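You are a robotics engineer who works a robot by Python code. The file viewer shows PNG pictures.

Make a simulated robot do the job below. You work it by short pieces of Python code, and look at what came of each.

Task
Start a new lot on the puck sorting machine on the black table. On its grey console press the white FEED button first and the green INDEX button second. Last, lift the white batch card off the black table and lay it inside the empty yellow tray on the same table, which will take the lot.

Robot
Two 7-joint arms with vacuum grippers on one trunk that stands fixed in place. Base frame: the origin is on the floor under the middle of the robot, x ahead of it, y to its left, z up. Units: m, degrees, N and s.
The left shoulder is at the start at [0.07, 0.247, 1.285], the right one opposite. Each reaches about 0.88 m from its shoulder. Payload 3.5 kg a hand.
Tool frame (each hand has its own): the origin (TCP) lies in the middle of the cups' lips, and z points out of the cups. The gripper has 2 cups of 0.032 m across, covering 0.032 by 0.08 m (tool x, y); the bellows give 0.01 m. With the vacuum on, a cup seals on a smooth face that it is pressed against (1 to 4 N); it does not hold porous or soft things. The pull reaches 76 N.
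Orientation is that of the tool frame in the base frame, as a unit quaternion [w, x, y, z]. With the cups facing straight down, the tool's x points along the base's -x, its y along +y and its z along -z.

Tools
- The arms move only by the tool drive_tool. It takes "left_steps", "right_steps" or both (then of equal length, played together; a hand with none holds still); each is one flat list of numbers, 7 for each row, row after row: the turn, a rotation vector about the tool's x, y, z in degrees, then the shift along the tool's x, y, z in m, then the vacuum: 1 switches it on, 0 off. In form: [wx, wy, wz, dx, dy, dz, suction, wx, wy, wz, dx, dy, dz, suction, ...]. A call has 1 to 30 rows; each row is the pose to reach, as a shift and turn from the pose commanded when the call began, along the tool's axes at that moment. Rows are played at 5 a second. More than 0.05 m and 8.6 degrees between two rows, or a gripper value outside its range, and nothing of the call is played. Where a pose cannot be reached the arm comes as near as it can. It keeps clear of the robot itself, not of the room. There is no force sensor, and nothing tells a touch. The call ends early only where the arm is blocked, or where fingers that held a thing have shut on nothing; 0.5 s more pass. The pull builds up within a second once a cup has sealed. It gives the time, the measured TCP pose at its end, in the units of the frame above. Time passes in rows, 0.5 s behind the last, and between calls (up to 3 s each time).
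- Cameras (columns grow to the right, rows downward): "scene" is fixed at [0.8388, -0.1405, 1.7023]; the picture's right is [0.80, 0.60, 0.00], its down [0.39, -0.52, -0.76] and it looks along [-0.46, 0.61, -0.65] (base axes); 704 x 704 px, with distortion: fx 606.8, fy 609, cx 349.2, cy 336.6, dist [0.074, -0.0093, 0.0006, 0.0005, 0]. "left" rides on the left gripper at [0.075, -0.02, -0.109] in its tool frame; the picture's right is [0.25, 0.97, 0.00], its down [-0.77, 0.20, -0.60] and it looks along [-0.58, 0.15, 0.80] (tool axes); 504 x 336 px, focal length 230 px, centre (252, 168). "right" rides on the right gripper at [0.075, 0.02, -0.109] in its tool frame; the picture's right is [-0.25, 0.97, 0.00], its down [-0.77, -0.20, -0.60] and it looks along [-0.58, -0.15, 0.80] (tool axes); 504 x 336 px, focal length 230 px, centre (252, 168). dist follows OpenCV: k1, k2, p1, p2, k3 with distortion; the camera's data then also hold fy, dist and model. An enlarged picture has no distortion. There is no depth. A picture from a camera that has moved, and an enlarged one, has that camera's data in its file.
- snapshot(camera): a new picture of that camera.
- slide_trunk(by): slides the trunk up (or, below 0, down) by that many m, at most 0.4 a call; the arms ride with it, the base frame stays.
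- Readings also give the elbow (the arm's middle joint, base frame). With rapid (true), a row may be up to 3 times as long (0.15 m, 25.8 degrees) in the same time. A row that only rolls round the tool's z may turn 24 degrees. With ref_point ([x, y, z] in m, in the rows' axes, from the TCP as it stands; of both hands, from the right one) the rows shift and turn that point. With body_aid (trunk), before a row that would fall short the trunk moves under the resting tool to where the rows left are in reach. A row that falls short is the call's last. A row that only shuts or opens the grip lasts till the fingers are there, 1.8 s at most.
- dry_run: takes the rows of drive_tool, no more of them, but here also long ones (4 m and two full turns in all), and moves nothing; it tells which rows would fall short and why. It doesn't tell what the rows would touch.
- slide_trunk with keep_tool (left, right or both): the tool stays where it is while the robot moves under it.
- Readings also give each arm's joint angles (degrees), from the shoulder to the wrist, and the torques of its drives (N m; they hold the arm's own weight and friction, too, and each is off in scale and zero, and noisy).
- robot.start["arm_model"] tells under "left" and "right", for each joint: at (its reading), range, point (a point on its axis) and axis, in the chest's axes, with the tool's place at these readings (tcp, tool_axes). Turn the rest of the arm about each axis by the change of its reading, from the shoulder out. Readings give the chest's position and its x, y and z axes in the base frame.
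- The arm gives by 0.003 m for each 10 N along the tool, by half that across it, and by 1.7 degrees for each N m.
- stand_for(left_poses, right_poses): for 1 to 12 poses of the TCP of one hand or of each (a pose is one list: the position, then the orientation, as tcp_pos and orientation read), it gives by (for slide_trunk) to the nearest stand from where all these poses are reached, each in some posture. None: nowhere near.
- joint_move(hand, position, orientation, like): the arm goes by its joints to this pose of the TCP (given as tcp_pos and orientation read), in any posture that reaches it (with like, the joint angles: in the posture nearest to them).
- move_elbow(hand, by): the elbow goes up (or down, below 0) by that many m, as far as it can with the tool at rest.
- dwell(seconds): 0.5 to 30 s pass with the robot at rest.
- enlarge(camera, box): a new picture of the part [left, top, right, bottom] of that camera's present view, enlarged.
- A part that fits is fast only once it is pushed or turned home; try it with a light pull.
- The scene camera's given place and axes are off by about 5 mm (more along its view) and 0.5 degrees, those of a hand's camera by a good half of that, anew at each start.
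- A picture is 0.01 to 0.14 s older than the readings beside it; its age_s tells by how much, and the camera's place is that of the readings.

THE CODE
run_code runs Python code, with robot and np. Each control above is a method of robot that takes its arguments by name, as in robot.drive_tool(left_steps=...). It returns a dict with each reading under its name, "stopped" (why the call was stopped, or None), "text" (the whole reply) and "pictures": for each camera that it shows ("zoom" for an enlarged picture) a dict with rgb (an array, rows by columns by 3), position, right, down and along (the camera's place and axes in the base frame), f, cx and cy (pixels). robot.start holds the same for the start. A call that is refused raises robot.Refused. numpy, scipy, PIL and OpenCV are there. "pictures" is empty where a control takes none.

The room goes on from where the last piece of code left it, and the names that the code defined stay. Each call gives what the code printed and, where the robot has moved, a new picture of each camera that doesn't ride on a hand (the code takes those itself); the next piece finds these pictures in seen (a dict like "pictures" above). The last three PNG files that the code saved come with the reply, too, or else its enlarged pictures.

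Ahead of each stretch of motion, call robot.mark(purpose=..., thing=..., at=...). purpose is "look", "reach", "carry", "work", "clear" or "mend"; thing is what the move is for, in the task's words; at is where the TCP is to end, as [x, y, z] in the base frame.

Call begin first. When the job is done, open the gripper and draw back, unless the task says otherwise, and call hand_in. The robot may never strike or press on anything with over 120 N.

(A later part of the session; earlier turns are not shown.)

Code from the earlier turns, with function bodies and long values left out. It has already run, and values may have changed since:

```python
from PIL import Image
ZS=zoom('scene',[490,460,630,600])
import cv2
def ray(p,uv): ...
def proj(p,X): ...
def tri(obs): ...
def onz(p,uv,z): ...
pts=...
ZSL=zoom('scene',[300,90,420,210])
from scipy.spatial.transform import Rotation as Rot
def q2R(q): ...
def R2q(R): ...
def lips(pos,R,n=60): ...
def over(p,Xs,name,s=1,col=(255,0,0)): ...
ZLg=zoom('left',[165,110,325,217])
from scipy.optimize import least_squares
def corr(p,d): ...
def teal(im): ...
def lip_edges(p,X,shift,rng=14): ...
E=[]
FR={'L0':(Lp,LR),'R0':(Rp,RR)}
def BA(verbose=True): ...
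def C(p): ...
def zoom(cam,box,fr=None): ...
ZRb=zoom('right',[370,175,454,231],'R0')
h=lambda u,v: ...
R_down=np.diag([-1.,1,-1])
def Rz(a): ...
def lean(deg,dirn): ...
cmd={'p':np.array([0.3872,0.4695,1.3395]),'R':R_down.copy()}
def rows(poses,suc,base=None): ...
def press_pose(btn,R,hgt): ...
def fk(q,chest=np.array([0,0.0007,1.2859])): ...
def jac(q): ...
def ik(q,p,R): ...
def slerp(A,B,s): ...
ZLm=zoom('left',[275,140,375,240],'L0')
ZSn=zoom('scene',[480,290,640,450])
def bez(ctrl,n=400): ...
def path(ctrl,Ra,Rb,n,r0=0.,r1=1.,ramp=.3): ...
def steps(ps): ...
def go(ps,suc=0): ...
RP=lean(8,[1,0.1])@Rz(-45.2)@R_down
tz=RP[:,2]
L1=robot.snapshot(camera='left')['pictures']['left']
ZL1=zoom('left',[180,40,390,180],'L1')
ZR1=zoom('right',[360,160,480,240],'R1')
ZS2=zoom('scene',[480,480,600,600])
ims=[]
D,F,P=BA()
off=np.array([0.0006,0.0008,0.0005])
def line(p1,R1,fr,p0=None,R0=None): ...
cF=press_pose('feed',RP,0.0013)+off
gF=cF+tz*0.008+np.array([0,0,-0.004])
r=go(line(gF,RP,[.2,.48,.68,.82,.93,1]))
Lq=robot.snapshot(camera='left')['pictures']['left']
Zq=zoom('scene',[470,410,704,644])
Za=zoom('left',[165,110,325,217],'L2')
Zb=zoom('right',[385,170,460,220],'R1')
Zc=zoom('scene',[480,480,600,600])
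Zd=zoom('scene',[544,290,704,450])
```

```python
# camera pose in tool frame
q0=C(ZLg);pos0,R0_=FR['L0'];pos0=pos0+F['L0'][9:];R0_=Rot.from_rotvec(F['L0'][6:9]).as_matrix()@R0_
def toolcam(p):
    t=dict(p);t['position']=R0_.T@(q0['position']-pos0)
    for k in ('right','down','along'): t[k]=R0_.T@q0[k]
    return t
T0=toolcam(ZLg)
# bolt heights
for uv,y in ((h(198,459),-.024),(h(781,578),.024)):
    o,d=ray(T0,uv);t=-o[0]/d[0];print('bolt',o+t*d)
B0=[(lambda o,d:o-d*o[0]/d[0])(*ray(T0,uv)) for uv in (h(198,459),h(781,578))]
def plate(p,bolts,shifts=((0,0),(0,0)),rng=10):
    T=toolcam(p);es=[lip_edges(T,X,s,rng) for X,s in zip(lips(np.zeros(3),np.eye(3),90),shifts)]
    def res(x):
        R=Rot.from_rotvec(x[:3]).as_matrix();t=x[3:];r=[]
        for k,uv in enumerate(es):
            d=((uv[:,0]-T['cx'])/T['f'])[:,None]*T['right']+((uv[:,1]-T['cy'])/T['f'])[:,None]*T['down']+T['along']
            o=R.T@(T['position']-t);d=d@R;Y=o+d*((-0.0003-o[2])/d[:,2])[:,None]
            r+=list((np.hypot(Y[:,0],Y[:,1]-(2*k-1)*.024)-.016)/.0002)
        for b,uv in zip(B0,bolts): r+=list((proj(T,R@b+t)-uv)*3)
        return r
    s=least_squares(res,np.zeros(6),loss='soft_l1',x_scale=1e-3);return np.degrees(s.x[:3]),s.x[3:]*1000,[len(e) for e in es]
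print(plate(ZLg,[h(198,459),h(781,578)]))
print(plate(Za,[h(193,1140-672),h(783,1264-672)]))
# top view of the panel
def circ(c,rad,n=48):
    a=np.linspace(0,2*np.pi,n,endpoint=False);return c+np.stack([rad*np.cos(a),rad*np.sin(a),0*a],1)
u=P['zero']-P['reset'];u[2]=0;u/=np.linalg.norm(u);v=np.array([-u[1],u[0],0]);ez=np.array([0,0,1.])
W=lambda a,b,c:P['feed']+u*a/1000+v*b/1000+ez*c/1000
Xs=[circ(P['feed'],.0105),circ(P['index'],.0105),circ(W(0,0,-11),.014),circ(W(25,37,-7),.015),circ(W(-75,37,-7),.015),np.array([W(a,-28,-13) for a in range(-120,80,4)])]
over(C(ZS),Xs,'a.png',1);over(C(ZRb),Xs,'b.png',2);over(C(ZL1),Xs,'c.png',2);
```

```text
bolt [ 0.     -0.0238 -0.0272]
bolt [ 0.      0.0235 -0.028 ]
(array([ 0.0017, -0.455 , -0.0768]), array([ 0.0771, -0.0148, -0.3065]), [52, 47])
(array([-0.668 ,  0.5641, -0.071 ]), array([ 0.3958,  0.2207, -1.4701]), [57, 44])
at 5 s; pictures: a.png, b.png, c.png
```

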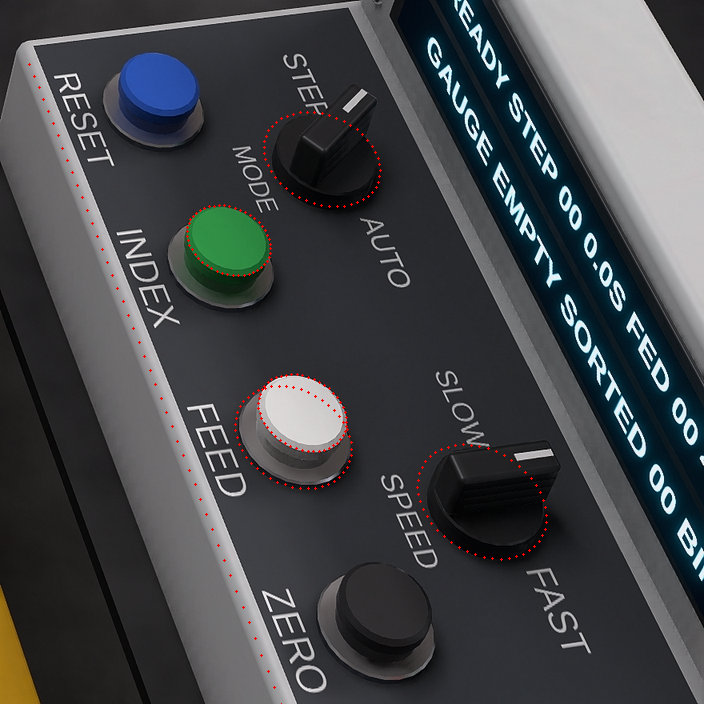

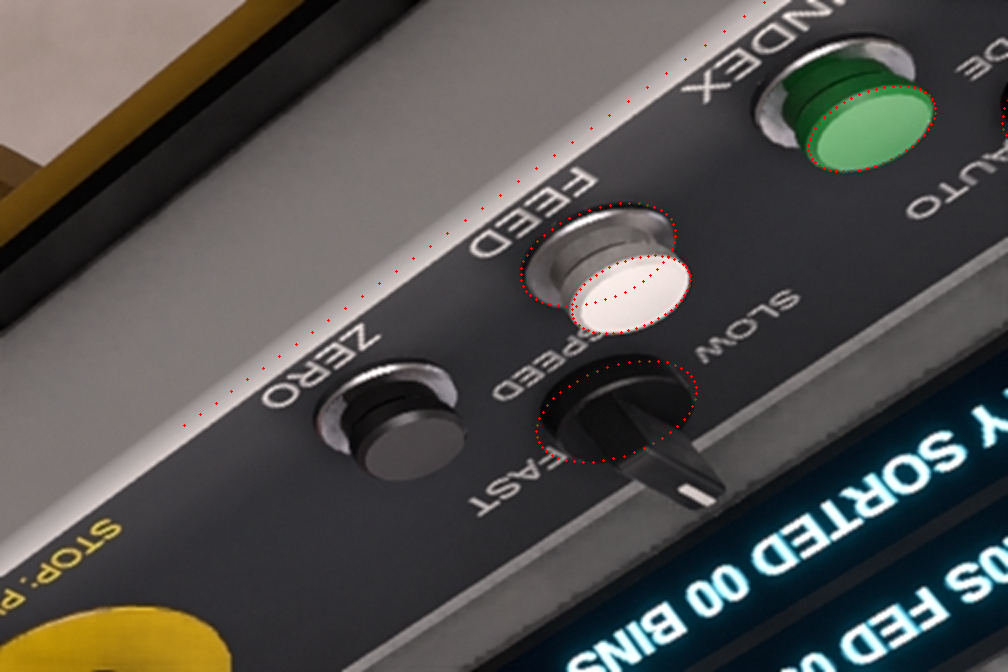

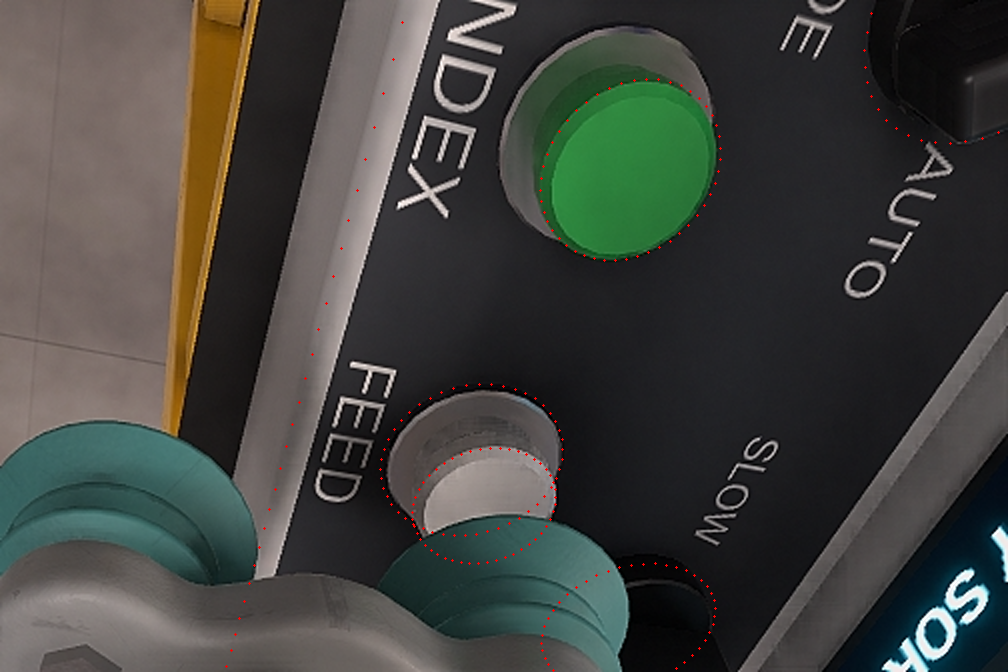

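```python
rim=u*0.013-v*0.001
cF=press_pose('feed',RP,0.0019)+rim+np.array([0,0.0008,0])
hF=cF-tz*0.008
p0=cmd['p'].copy()
ps=[(p0+ez*0.006,RP),(p0+ez*0.015-RP[:,2]*0.001,RP),(hF-rim*0.65+ez*0.0005,RP),(hF-rim*0.15+ez*0.001,RP),(hF,RP)]
robot.mark(purpose='mend',thing='white FEED button',at=[float(x) for x in hF])
r=go(ps)
def views(tag):
    Lq=robot.snapshot(camera='left')['pictures']['left']
    Za=zoom('left',[165,110,325,217],tag)
    Image.fromarray(np.vstack([over(Lq,[],None,2),over(Za,[],None,2)])).save('a.png')
    Zb=zoom('right',[385,165,475,225],'R1');over(Zb,[],'b.png',2)
    Zc=zoom('scene',[470,410,704,644]);Zd=zoom('scene',[544,290,704,450])
    Image.fromarray(np.hstack([Zc['rgb'],Zd['rgb']])).save('c.png')
    return Lq,Za,Zb,Zc,Zd
V3=views('L3')
```

```text
time_s: 6.6
left_tcp_pos: [0.7714, 0.31, 1.0222]
left_orientation: [0.062, 0.383, 0.921, 0.034]
left_joint angles: [93.9, 6.0, -14.1, 20.4, -30.0, -62.0, -23.1]
left_joint torques: [26.35, 1.34, -1.18, -7.31, 0.03, 0.05, -0.14]
left_elbow: [0.4268, 0.2924, 1.2779]
right_tcp_pos: [0.3873, 0.0239, 1.2904]
right_orientation: [0.0, -0.001, 1.0, 0.0]
right_joint angles: [154.3, 1.5, 63.3, 105.1, 44.7, -55.5, 21.5]
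right_joint torques: [13.14, 4.97, 2.48, -6.97, -0.14, -0.06, 0.21]
right_elbow: [0.2397, -0.2264, 1.6025]
left joints allow a turn about the tool's z of: [150.0, -250.0]
trunk travel left (down, up): [-0.781, 0.059]
chest position: [-0.0002, 0.0006, 1.2856]
chest axes: [[1.0, 0.0, 0.0], [0.0, 1.0, -0.0001], [0.0, 0.0001, 1.0]]
err mm [ 0.4691 -0.9042  1.34  ] deg [-0.1251 -0.02   -0.0354]
at 7 s; pictures: scene, a.png, b.png, c.png
```

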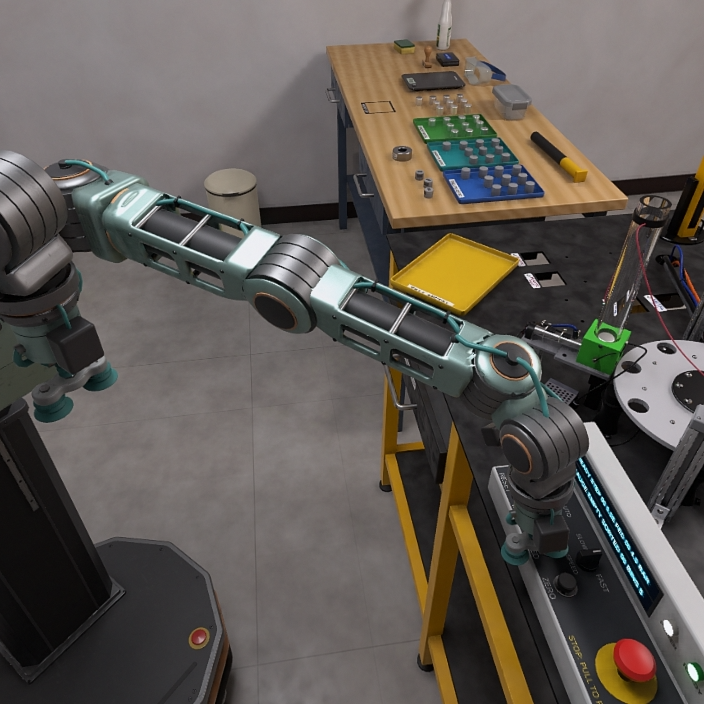

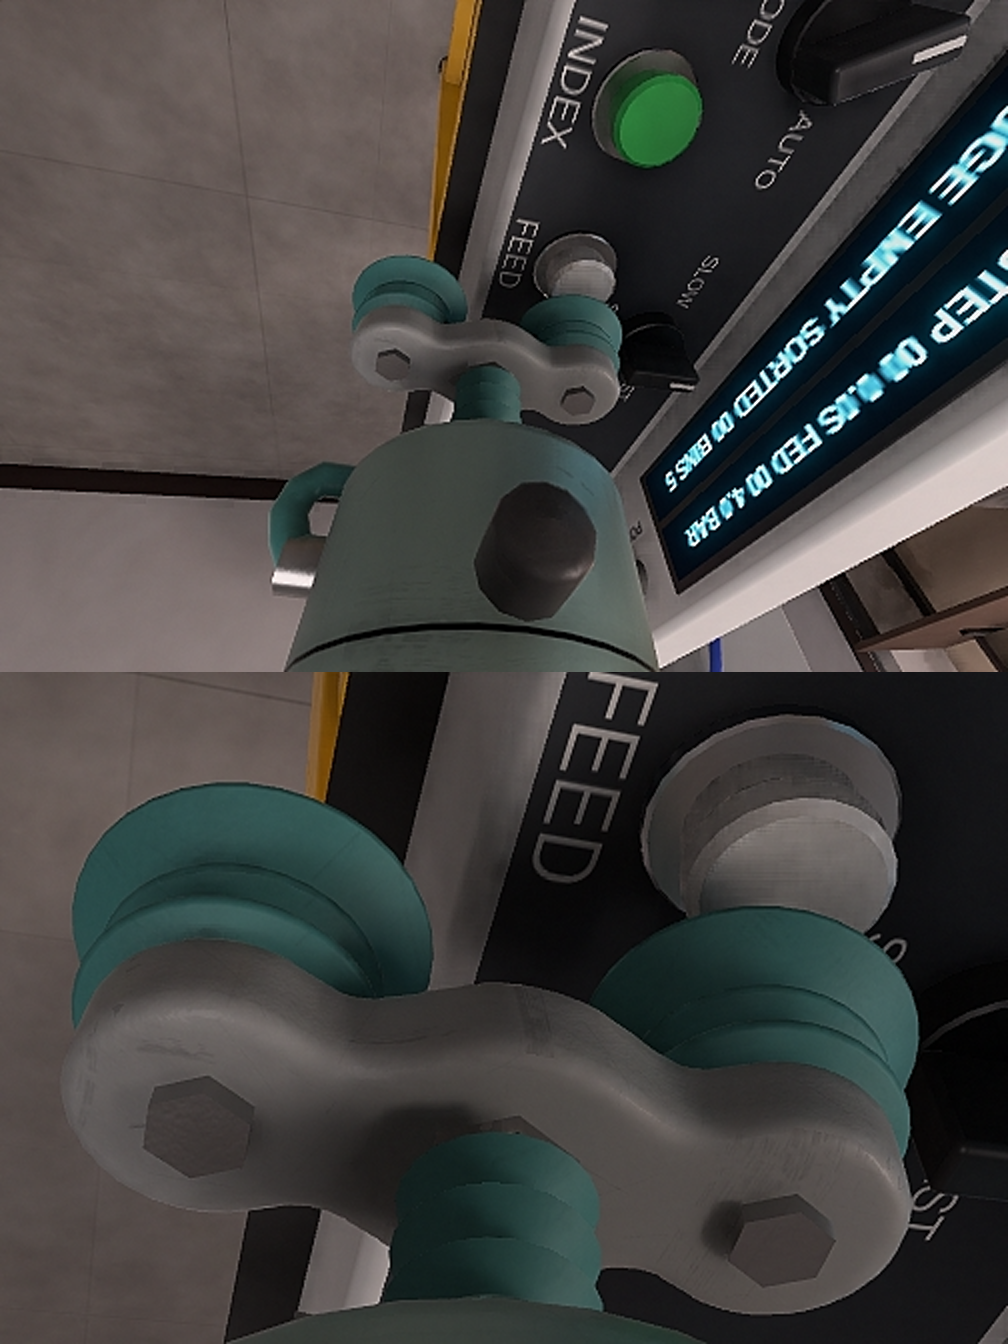

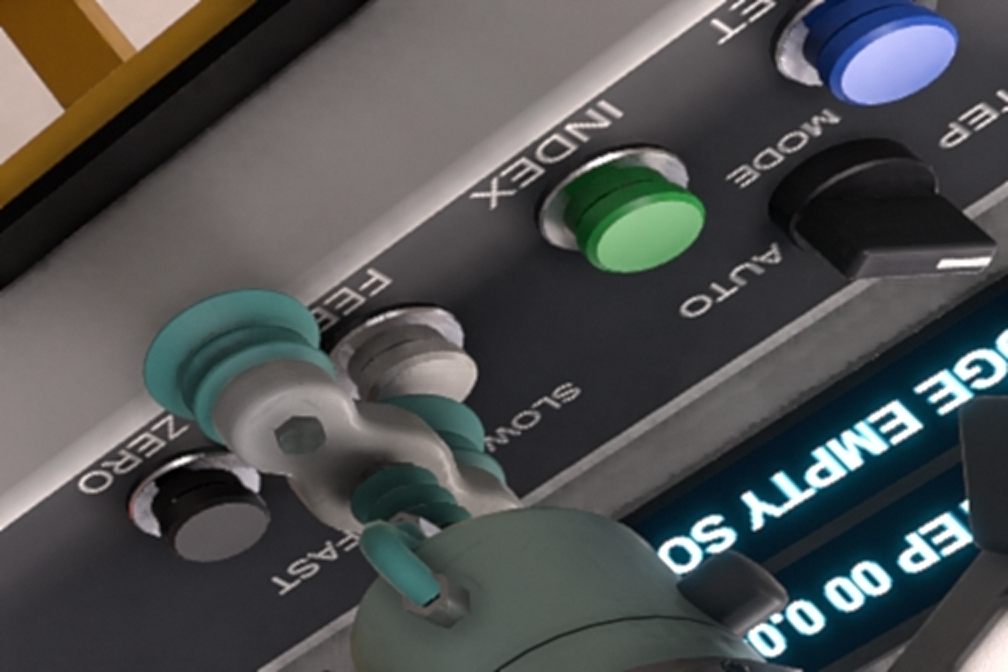

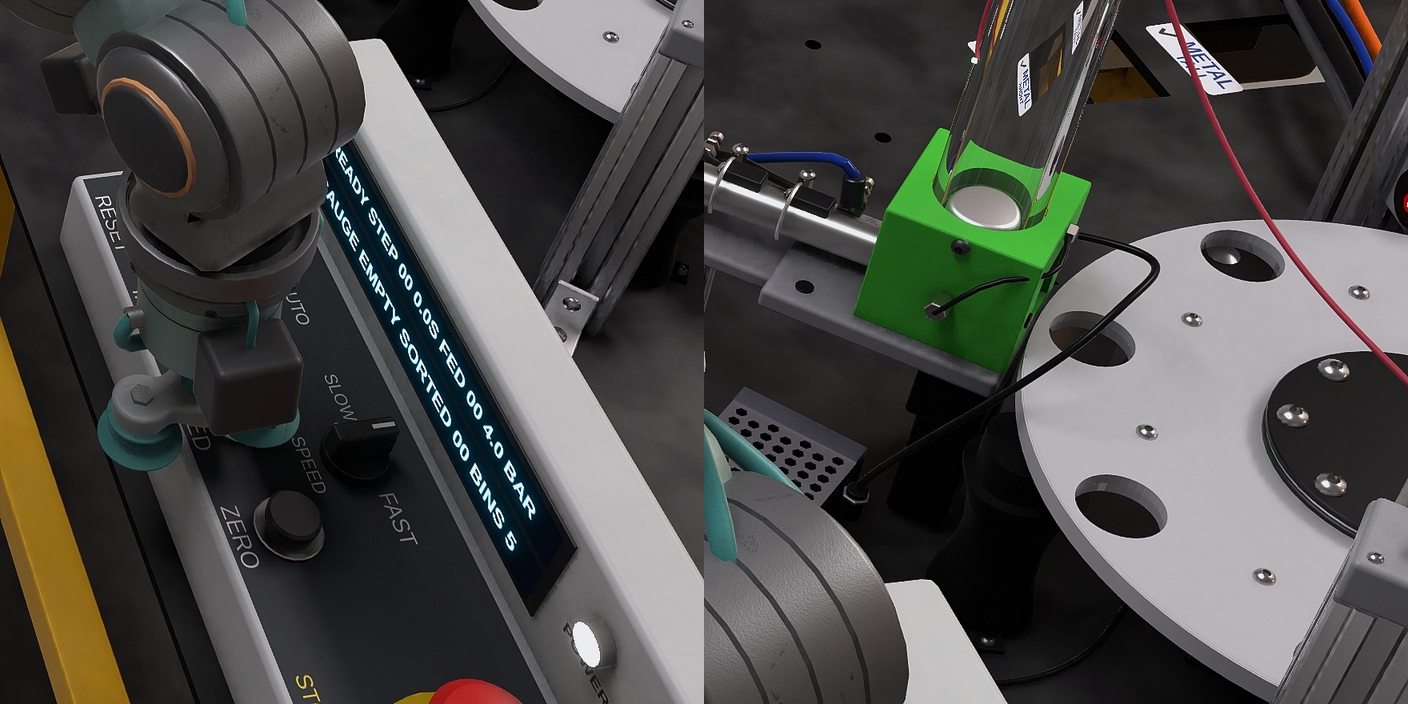

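```python
gF=cF+tz*0.006-ez*0.007
robot.mark(purpose='work',thing='white FEED button',at=[float(x) for x in gF])
r=go(line(gF,RP,[.28,.56,.78,.93,1]))
V4=views('L4')
```

```text
time_s: 8.1
left_tcp_pos: [0.7732, 0.3088, 1.0019]
left_orientation: [0.061, 0.385, 0.92, 0.035]
left_joint angles: [90.0, 6.2, -10.9, 16.1, -24.8, -63.5, -27.5]
left_joint torques: [24.81, 3.29, -2.07, -6.95, 0.68, -0.17, -0.16]
left_elbow: [0.4271, 0.2899, 1.2536]
right_tcp_pos: [0.3864, 0.0232, 1.2889]
right_orientation: [0.0, -0.001, 1.0, 0.0]
right_joint angles: [154.3, 1.5, 63.3, 105.1, 44.7, -55.5, 21.4]
right_joint torques: [13.94, 4.14, 2.2, -7.76, -0.11, -0.11, 0.19]
right_elbow: [0.2397, -0.2264, 1.6025]
left joints allow a turn about the tool's z of: [140.0, -240.0]
trunk travel left (down, up): [-0.781, 0.059]
chest position: [-0.0001, -0.0012, 1.2849]
chest axes: [[1.0, -0.0003, 0.0004], [0.0003, 1.0, 0.0006], [-0.0004, -0.0006, 1.0]]
err mm [ 0.3303 -2.2981  1.9038] deg [-0.1764  0.1149  0.2305]
at 9 s; pictures: scene, a.png, b.png, c.png
```

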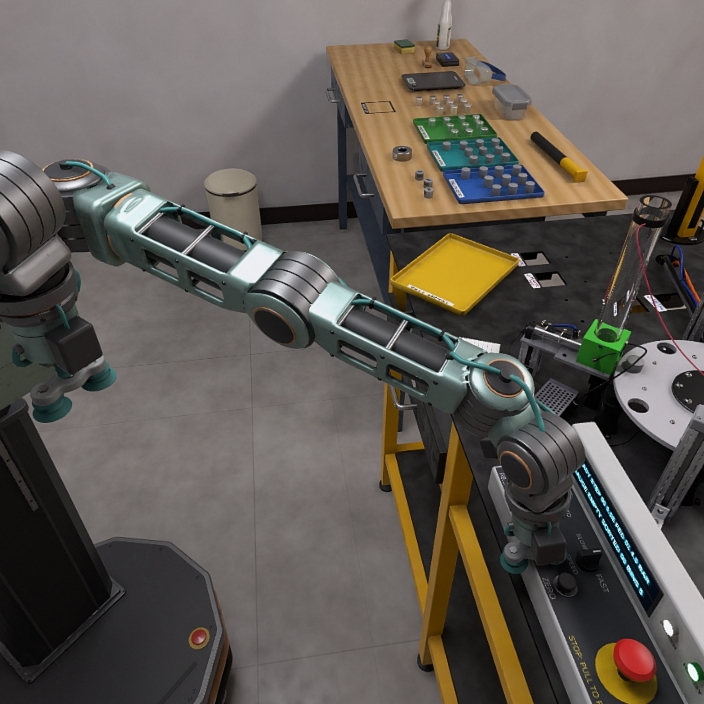

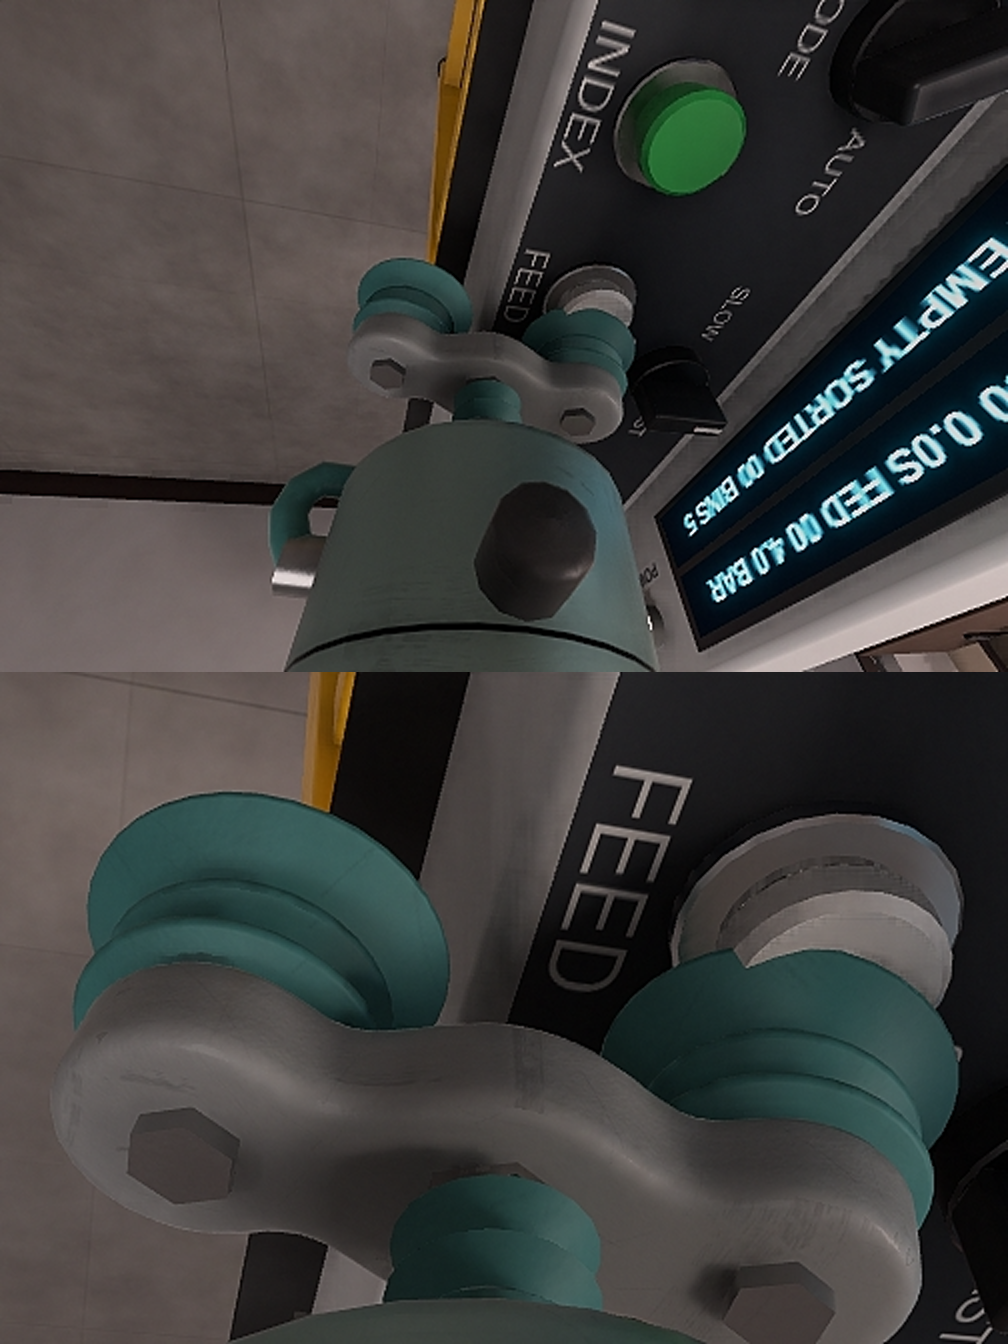

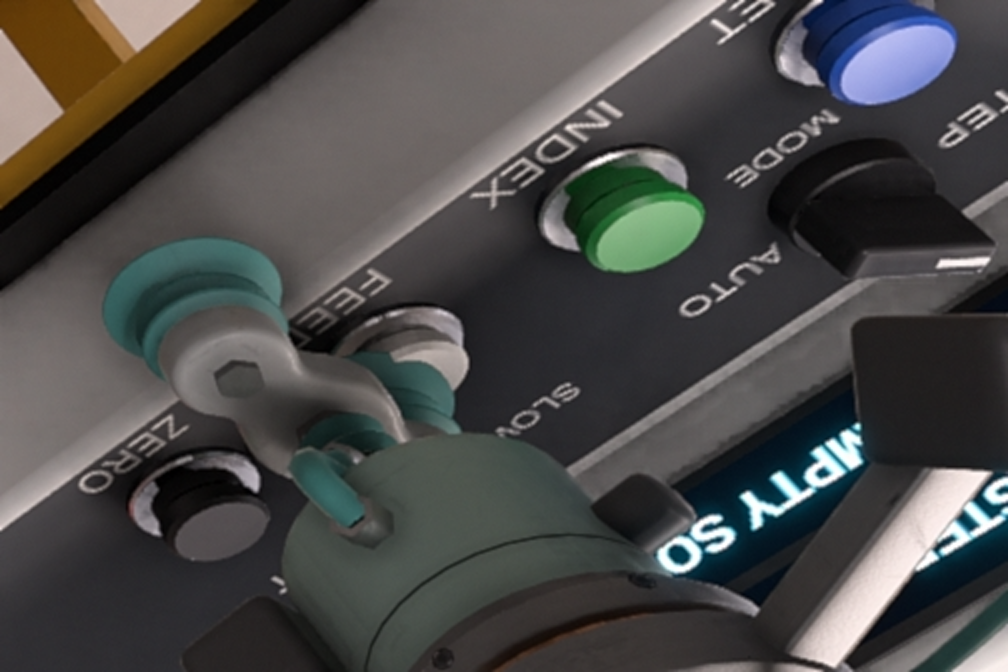

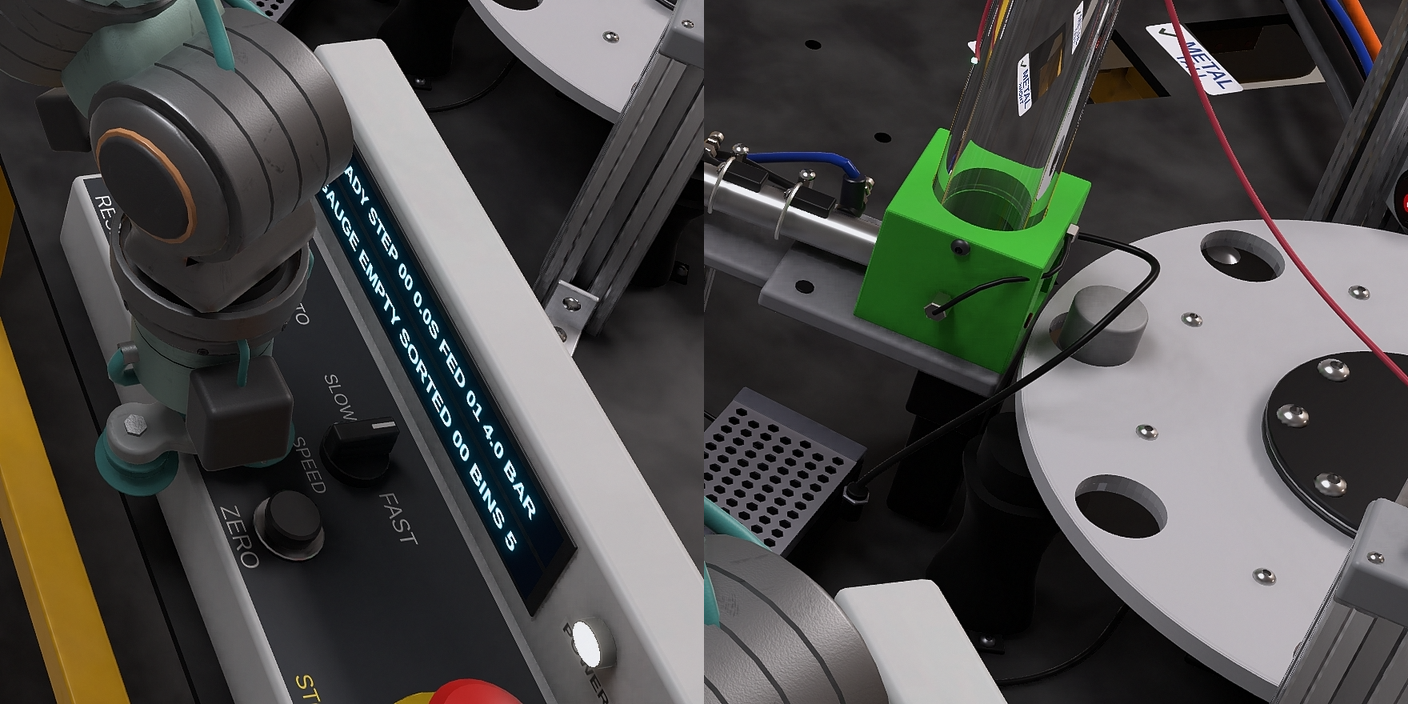

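```python
cI=press_pose('index',RP,0.0019)+rim+np.array([0,0.0014,0])
hI=cI-tz*0.009
p0=cmd['p'].copy()
ps=path([p0,p0-tz*0.022+ez*0.028,hI-tz*0.02,hI],RP,RP,7)
for p,_ in ps: print(np.round([(p-cF)@u*1e3,(p-cF)@v*1e3,(p-cF)[2]*1e3],1))
robot.mark(purpose='reach',thing='green INDEX button',at=[float(x) for x in hI])
r=go(ps)
V5=views('L5')
```

```text
[ 0.1  0.4 -7.5]
[-3.2 -0.3  5.4]
[-11.9  -1.1  17.6]
[-25.5  -1.6  23.9]
[-40.4  -1.6  22.6]
[-50.2  -1.   14.2]
[-51.1  -0.5   8.9]
time_s: 10.7
left_tcp_pos: [0.734, 0.3466, 1.0212]
left_orientation: [0.062, 0.384, 0.921, 0.034]
left_joint angles: [103.0, 3.3, -28.8, 42.4, -41.1, -45.2, -19.5]
left_joint torques: [25.83, 0.71, -2.86, -6.8, 0.22, 0.08, -0.13]
left_elbow: [0.4231, 0.2829, 1.3359]
right_tcp_pos: [0.3883, 0.0239, 1.2902]
right_orientation: [0.0, -0.001, 1.0, 0.0]
right_joint angles: [154.3, 1.5, 63.3, 105.1, 44.7, -55.5, 21.5]
right_joint torques: [13.59, 4.2, 1.95, -6.97, -0.08, -0.11, 0.15]
right_elbow: [0.2397, -0.2264, 1.6025]
left joints allow a turn about the tool's z of: [180.0, -290.0]
trunk travel left (down, up): [-0.781, 0.059]
chest position: [0.0006, -0.0002, 1.2844]
chest axes: [[1.0, 0.0, -0.0002], [0.0, 1.0, -0.0001], [0.0002, 0.0001, 1.0]]
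err mm [-1.7824 -0.3792 -0.6817] deg [-0.118  -0.0238  0.0701]
at 11 s; pictures: scene, a.png, b.png, c.png
```

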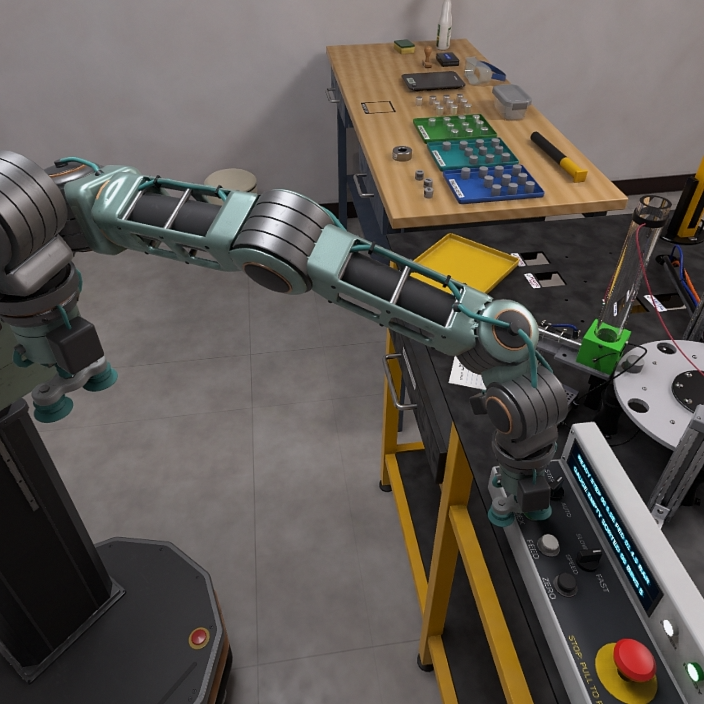

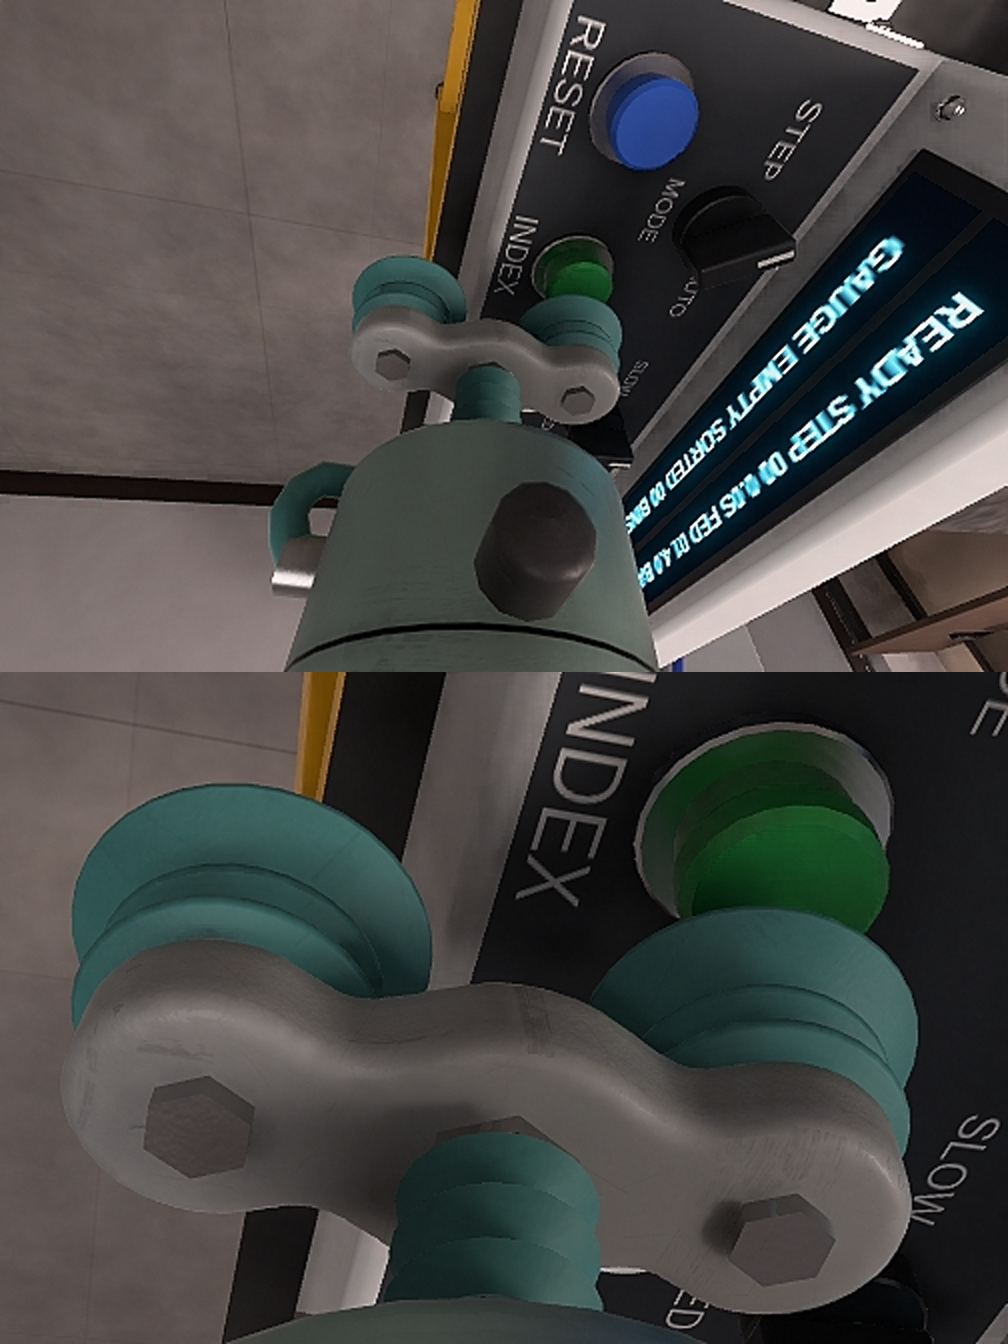

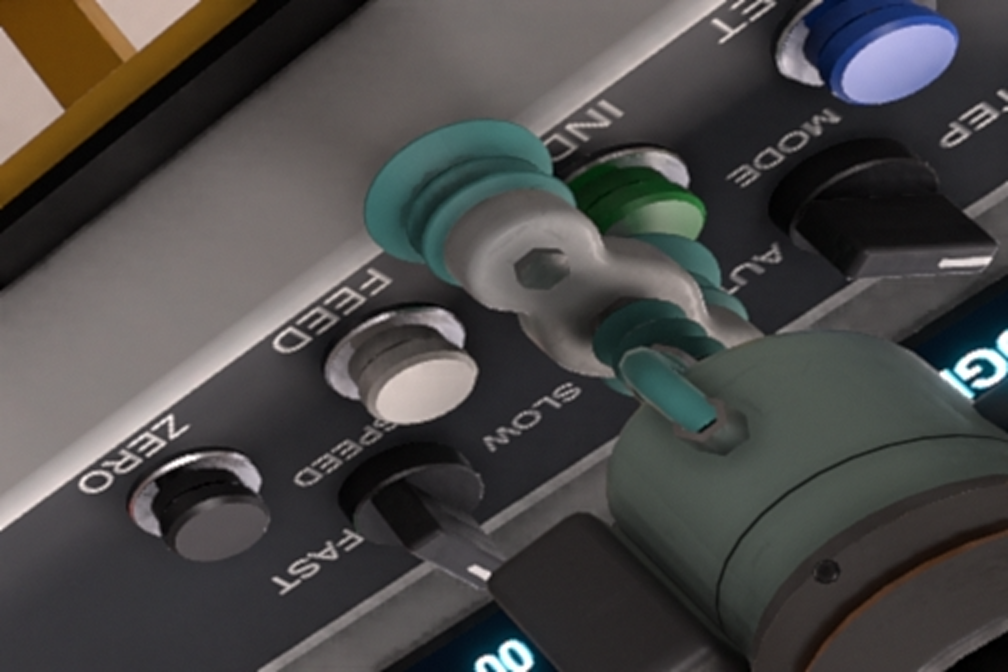

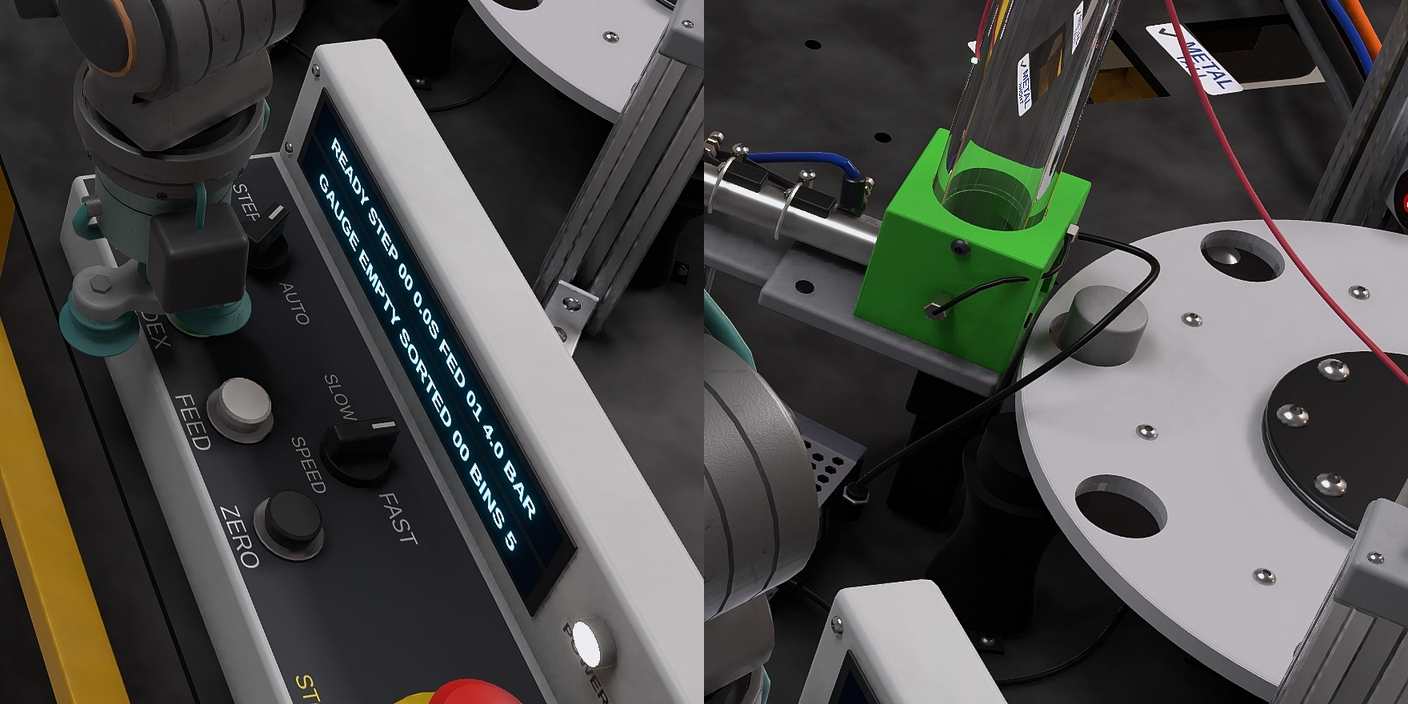

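```python
gI=cI+tz*0.006-ez*0.0065
robot.mark(purpose='work',thing='green INDEX button',at=[float(x) for x in gI])
r=go(line(gI,RP,[.28,.56,.78,.93,1]))
V6=views('L6')
```

```text
time_s: 12.0
left_tcp_pos: [0.7389, 0.3452, 1.0009]
left_orientation: [0.061, 0.383, 0.921, 0.036]
left_joint angles: [100.2, 3.9, -27.9, 39.8, -39.7, -45.2, -19.8]
left_joint torques: [24.04, 1.88, -4.12, -5.54, 0.69, -0.03, -0.19]
left_elbow: [0.4236, 0.2867, 1.3204]
right_tcp_pos: [0.3871, 0.0234, 1.2902]
right_orientation: [0.0, -0.001, 1.0, 0.0]
right_joint angles: [154.3, 1.5, 63.3, 105.1, 44.7, -55.5, 21.5]
right_joint torques: [13.48, 4.0, 2.13, -6.98, -0.08, -0.07, 0.16]
right_elbow: [0.2397, -0.2264, 1.6025]
left joints allow a turn about the tool's z of: [170.0, -280.0]
trunk travel left (down, up): [-0.781, 0.059]
chest position: [-0.0009, -0.0004, 1.2851]
chest axes: [[1.0, -0.0003, 0.0003], [0.0003, 1.0, 0.0006], [-0.0003, -0.0006, 1.0]]
err mm [ 1.0404 -1.9869  0.3723] deg [-0.2922  0.1734 -0.0175]
at 12 s; pictures: scene, a.png, b.png, c.png
```

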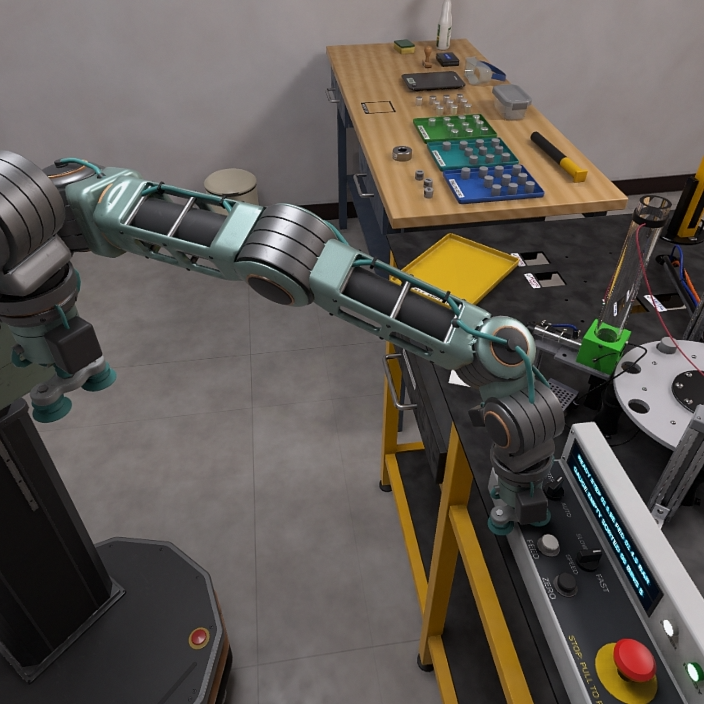

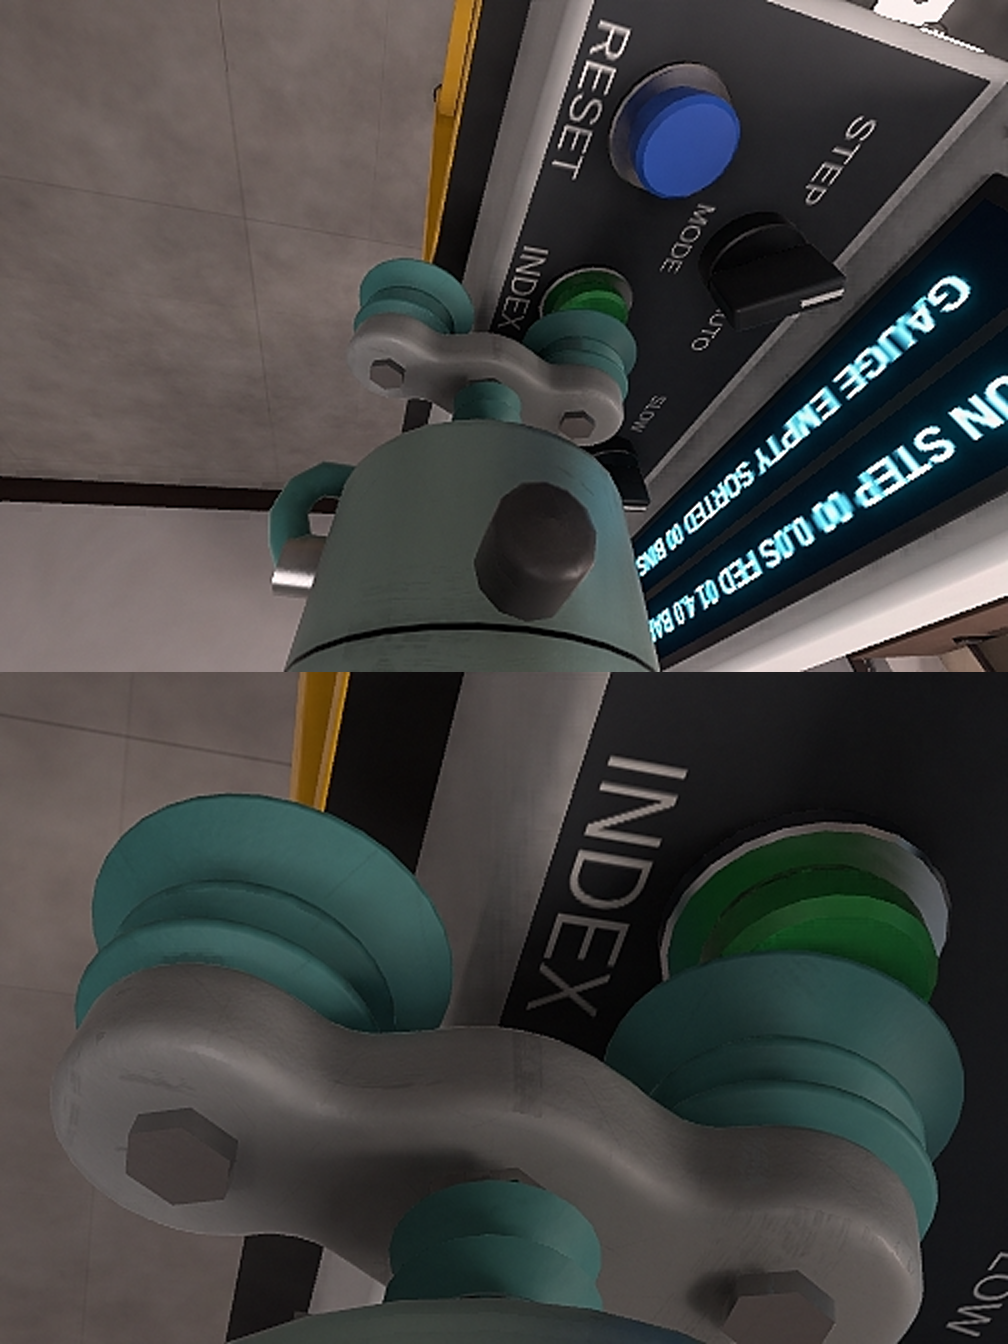

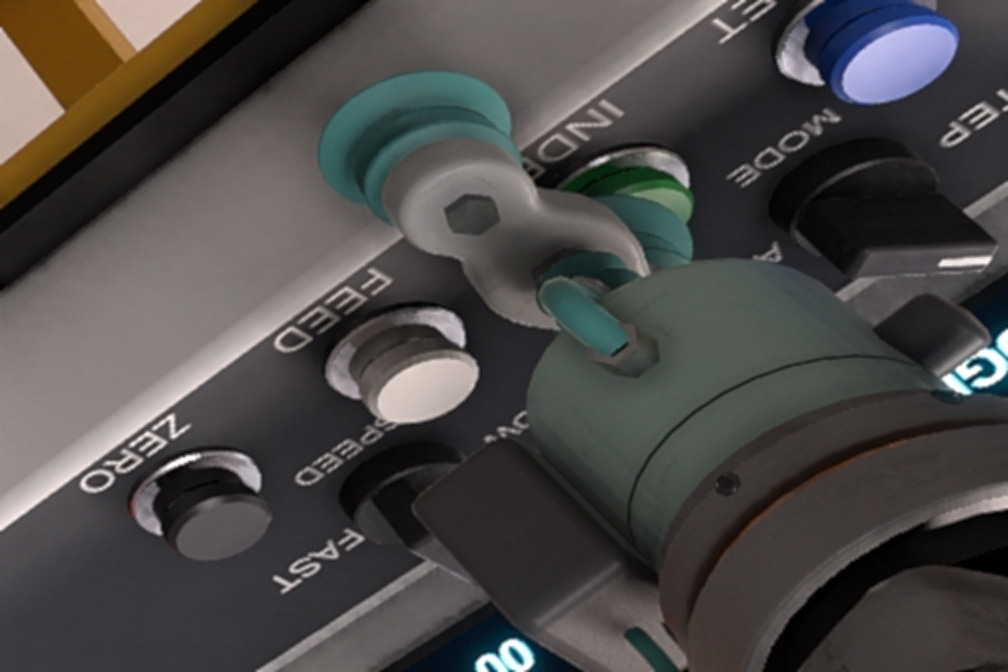

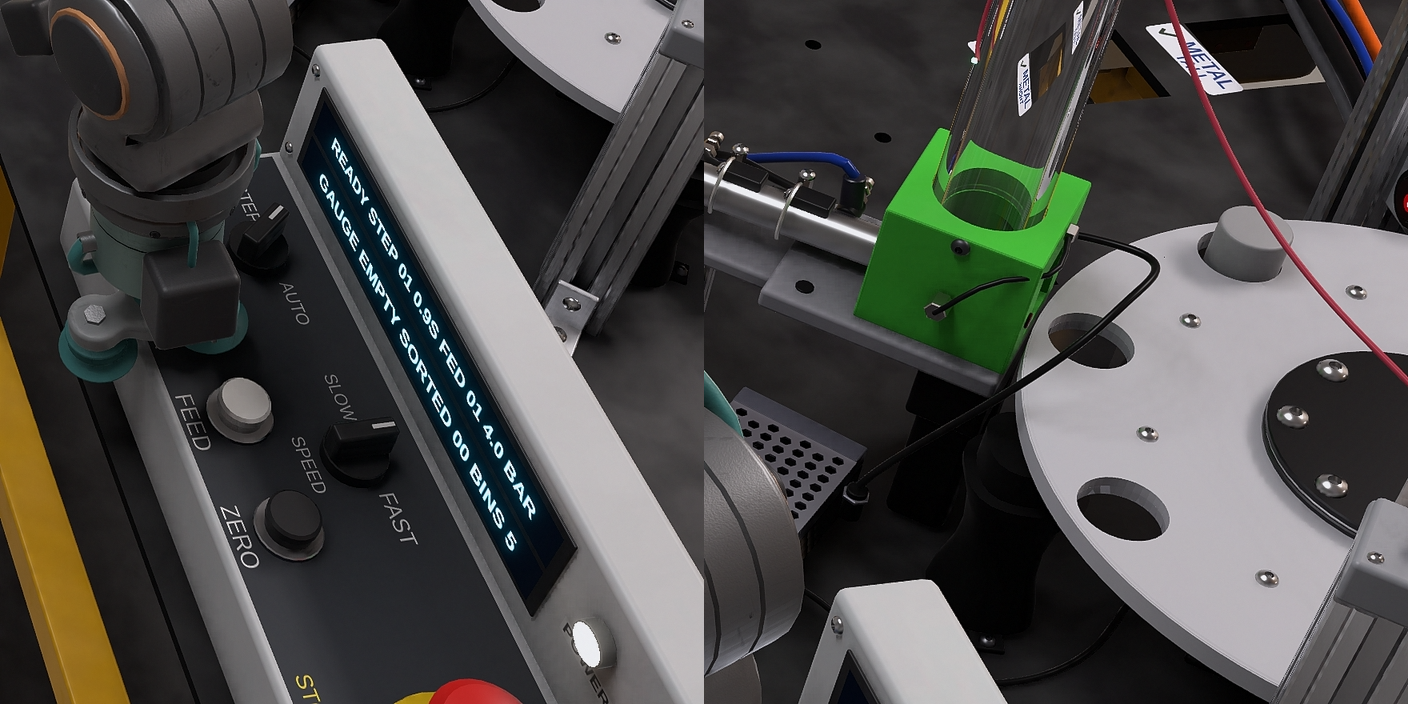

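```python
def intool(p,fr):
    pos,R=FR[fr];q=C(p);t=dict(q);t['position']=R.T@(q['position']-pos)
    for k in ('right','down','along'): t[k]=R.T@q[k]
    return t
A_=intool(ZSL,'L0');B_=intool(ZS2,'L1')
print('box corners',tri([(A_,(480,298)),(B_,(335,317))]),tri([(A_,(484,137)),(B_,(347,194))]),tri([(A_,(561,98)),(B_,(503,175))]))
cc=np.mean([P[k] for k in ('c1','c2','c3','c4')],0)
cl=(P['c2']-P['c1']+P['c3']-P['c4']);cl[2]=0;cl/=np.linalg.norm(cl);cs=np.array([cl[1],-cl[0],0])
yawc=np.degrees(np.arctan2(cl[1],cl[0]))-90
for n,o in (('cylend',[(C(ZSn),(215,170)),(C(ZLm),h(427,248))]),('platecorner',[(C(ZSn),(212,180)),(C(ZLm),h(469,230))])):
    X,e=tri(o);print(n,X,e,(X-cc)@cs,(X-cc)@cl)
RC=Rz(yawc)@R_down
gC=cc-cs*0.004
hC=gC+ez*0.03
p0=cmd['p'].copy()
ps=[(p0-tz*0.012,RP)]+path([p0-tz*0.012,p0-tz*0.13,hC+ez*0.13-cs*0.01,hC],RP,RC,15,0.04,.95,ramp=.2)
for p,R in ps: print(np.round([(p-P['feed'])@u*1e3,(p-P['feed'])@v*1e3,p[2]*1e3,(p-cc)@cs*1e3,(p-cc)@cl*1e3],1))
print(cc,yawc,steps(ps),robot.dry_run(left_steps=rows(ps,0))['text'])
```

```text
box corners (array([-0.0452, -0.0143, -0.062 ]), [np.float64(0.8), np.float64(0.8)]) (array([-0.0436, -0.0131, -0.0952]), [np.float64(1.2), np.float64(1.2)]) (array([-0.0445,  0.0151, -0.0946]), [np.float64(0.4), np.float64(0.4)])
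cylend [0.5964 0.6722 1.0413] [np.float64(0.4), np.float64(0.4)] 0.07412979225537394 0.010965883319103871
platecorner [0.5932 0.6883 1.0263] [np.float64(2.4), np.float64(2.4)] 0.07682557968215306 0.027131906217196806
[ -38.2  -24.4 1012.4   90.5 -342.6]
[ -39.7  -25.3 1021.1   89.1 -341.6]
[ -50.   -26.3 1042.6   84.  -332.6]
[ -74.5  -25.  1064.1   75.1 -309.7]
[-105.5  -21.9 1078.2   65.3 -280.1]
[-138.5  -17.7 1086.5   55.6 -248.4]
[-172.2  -13.  1090.5   46.2 -215.7]
[-206.    -7.9 1091.2   37.  -182.7]
[-239.8   -2.5 1088.7   28.2 -149.7]
[-273.1    3.2 1083.    19.7 -117. ]
[-305.5    9.  1073.8   11.8  -84.9]
[-336.4   15.  1060.2    4.6  -54.4]
[-363.9   20.8 1040.7   -1.2  -26.9]
[-383.1   25.9 1015.    -4.5   -7.3]
[-389.3   28.6  992.2   -4.5   -0.5]
[-389.5   29.3  983.6   -4.     0. ]
[0.5309 0.6358 0.9536] 20.617004958835068 (np.float64(0.034262749016719656), np.float64(7.087281105461378)) every row is in reach
at 12 s; pictures: scene
```

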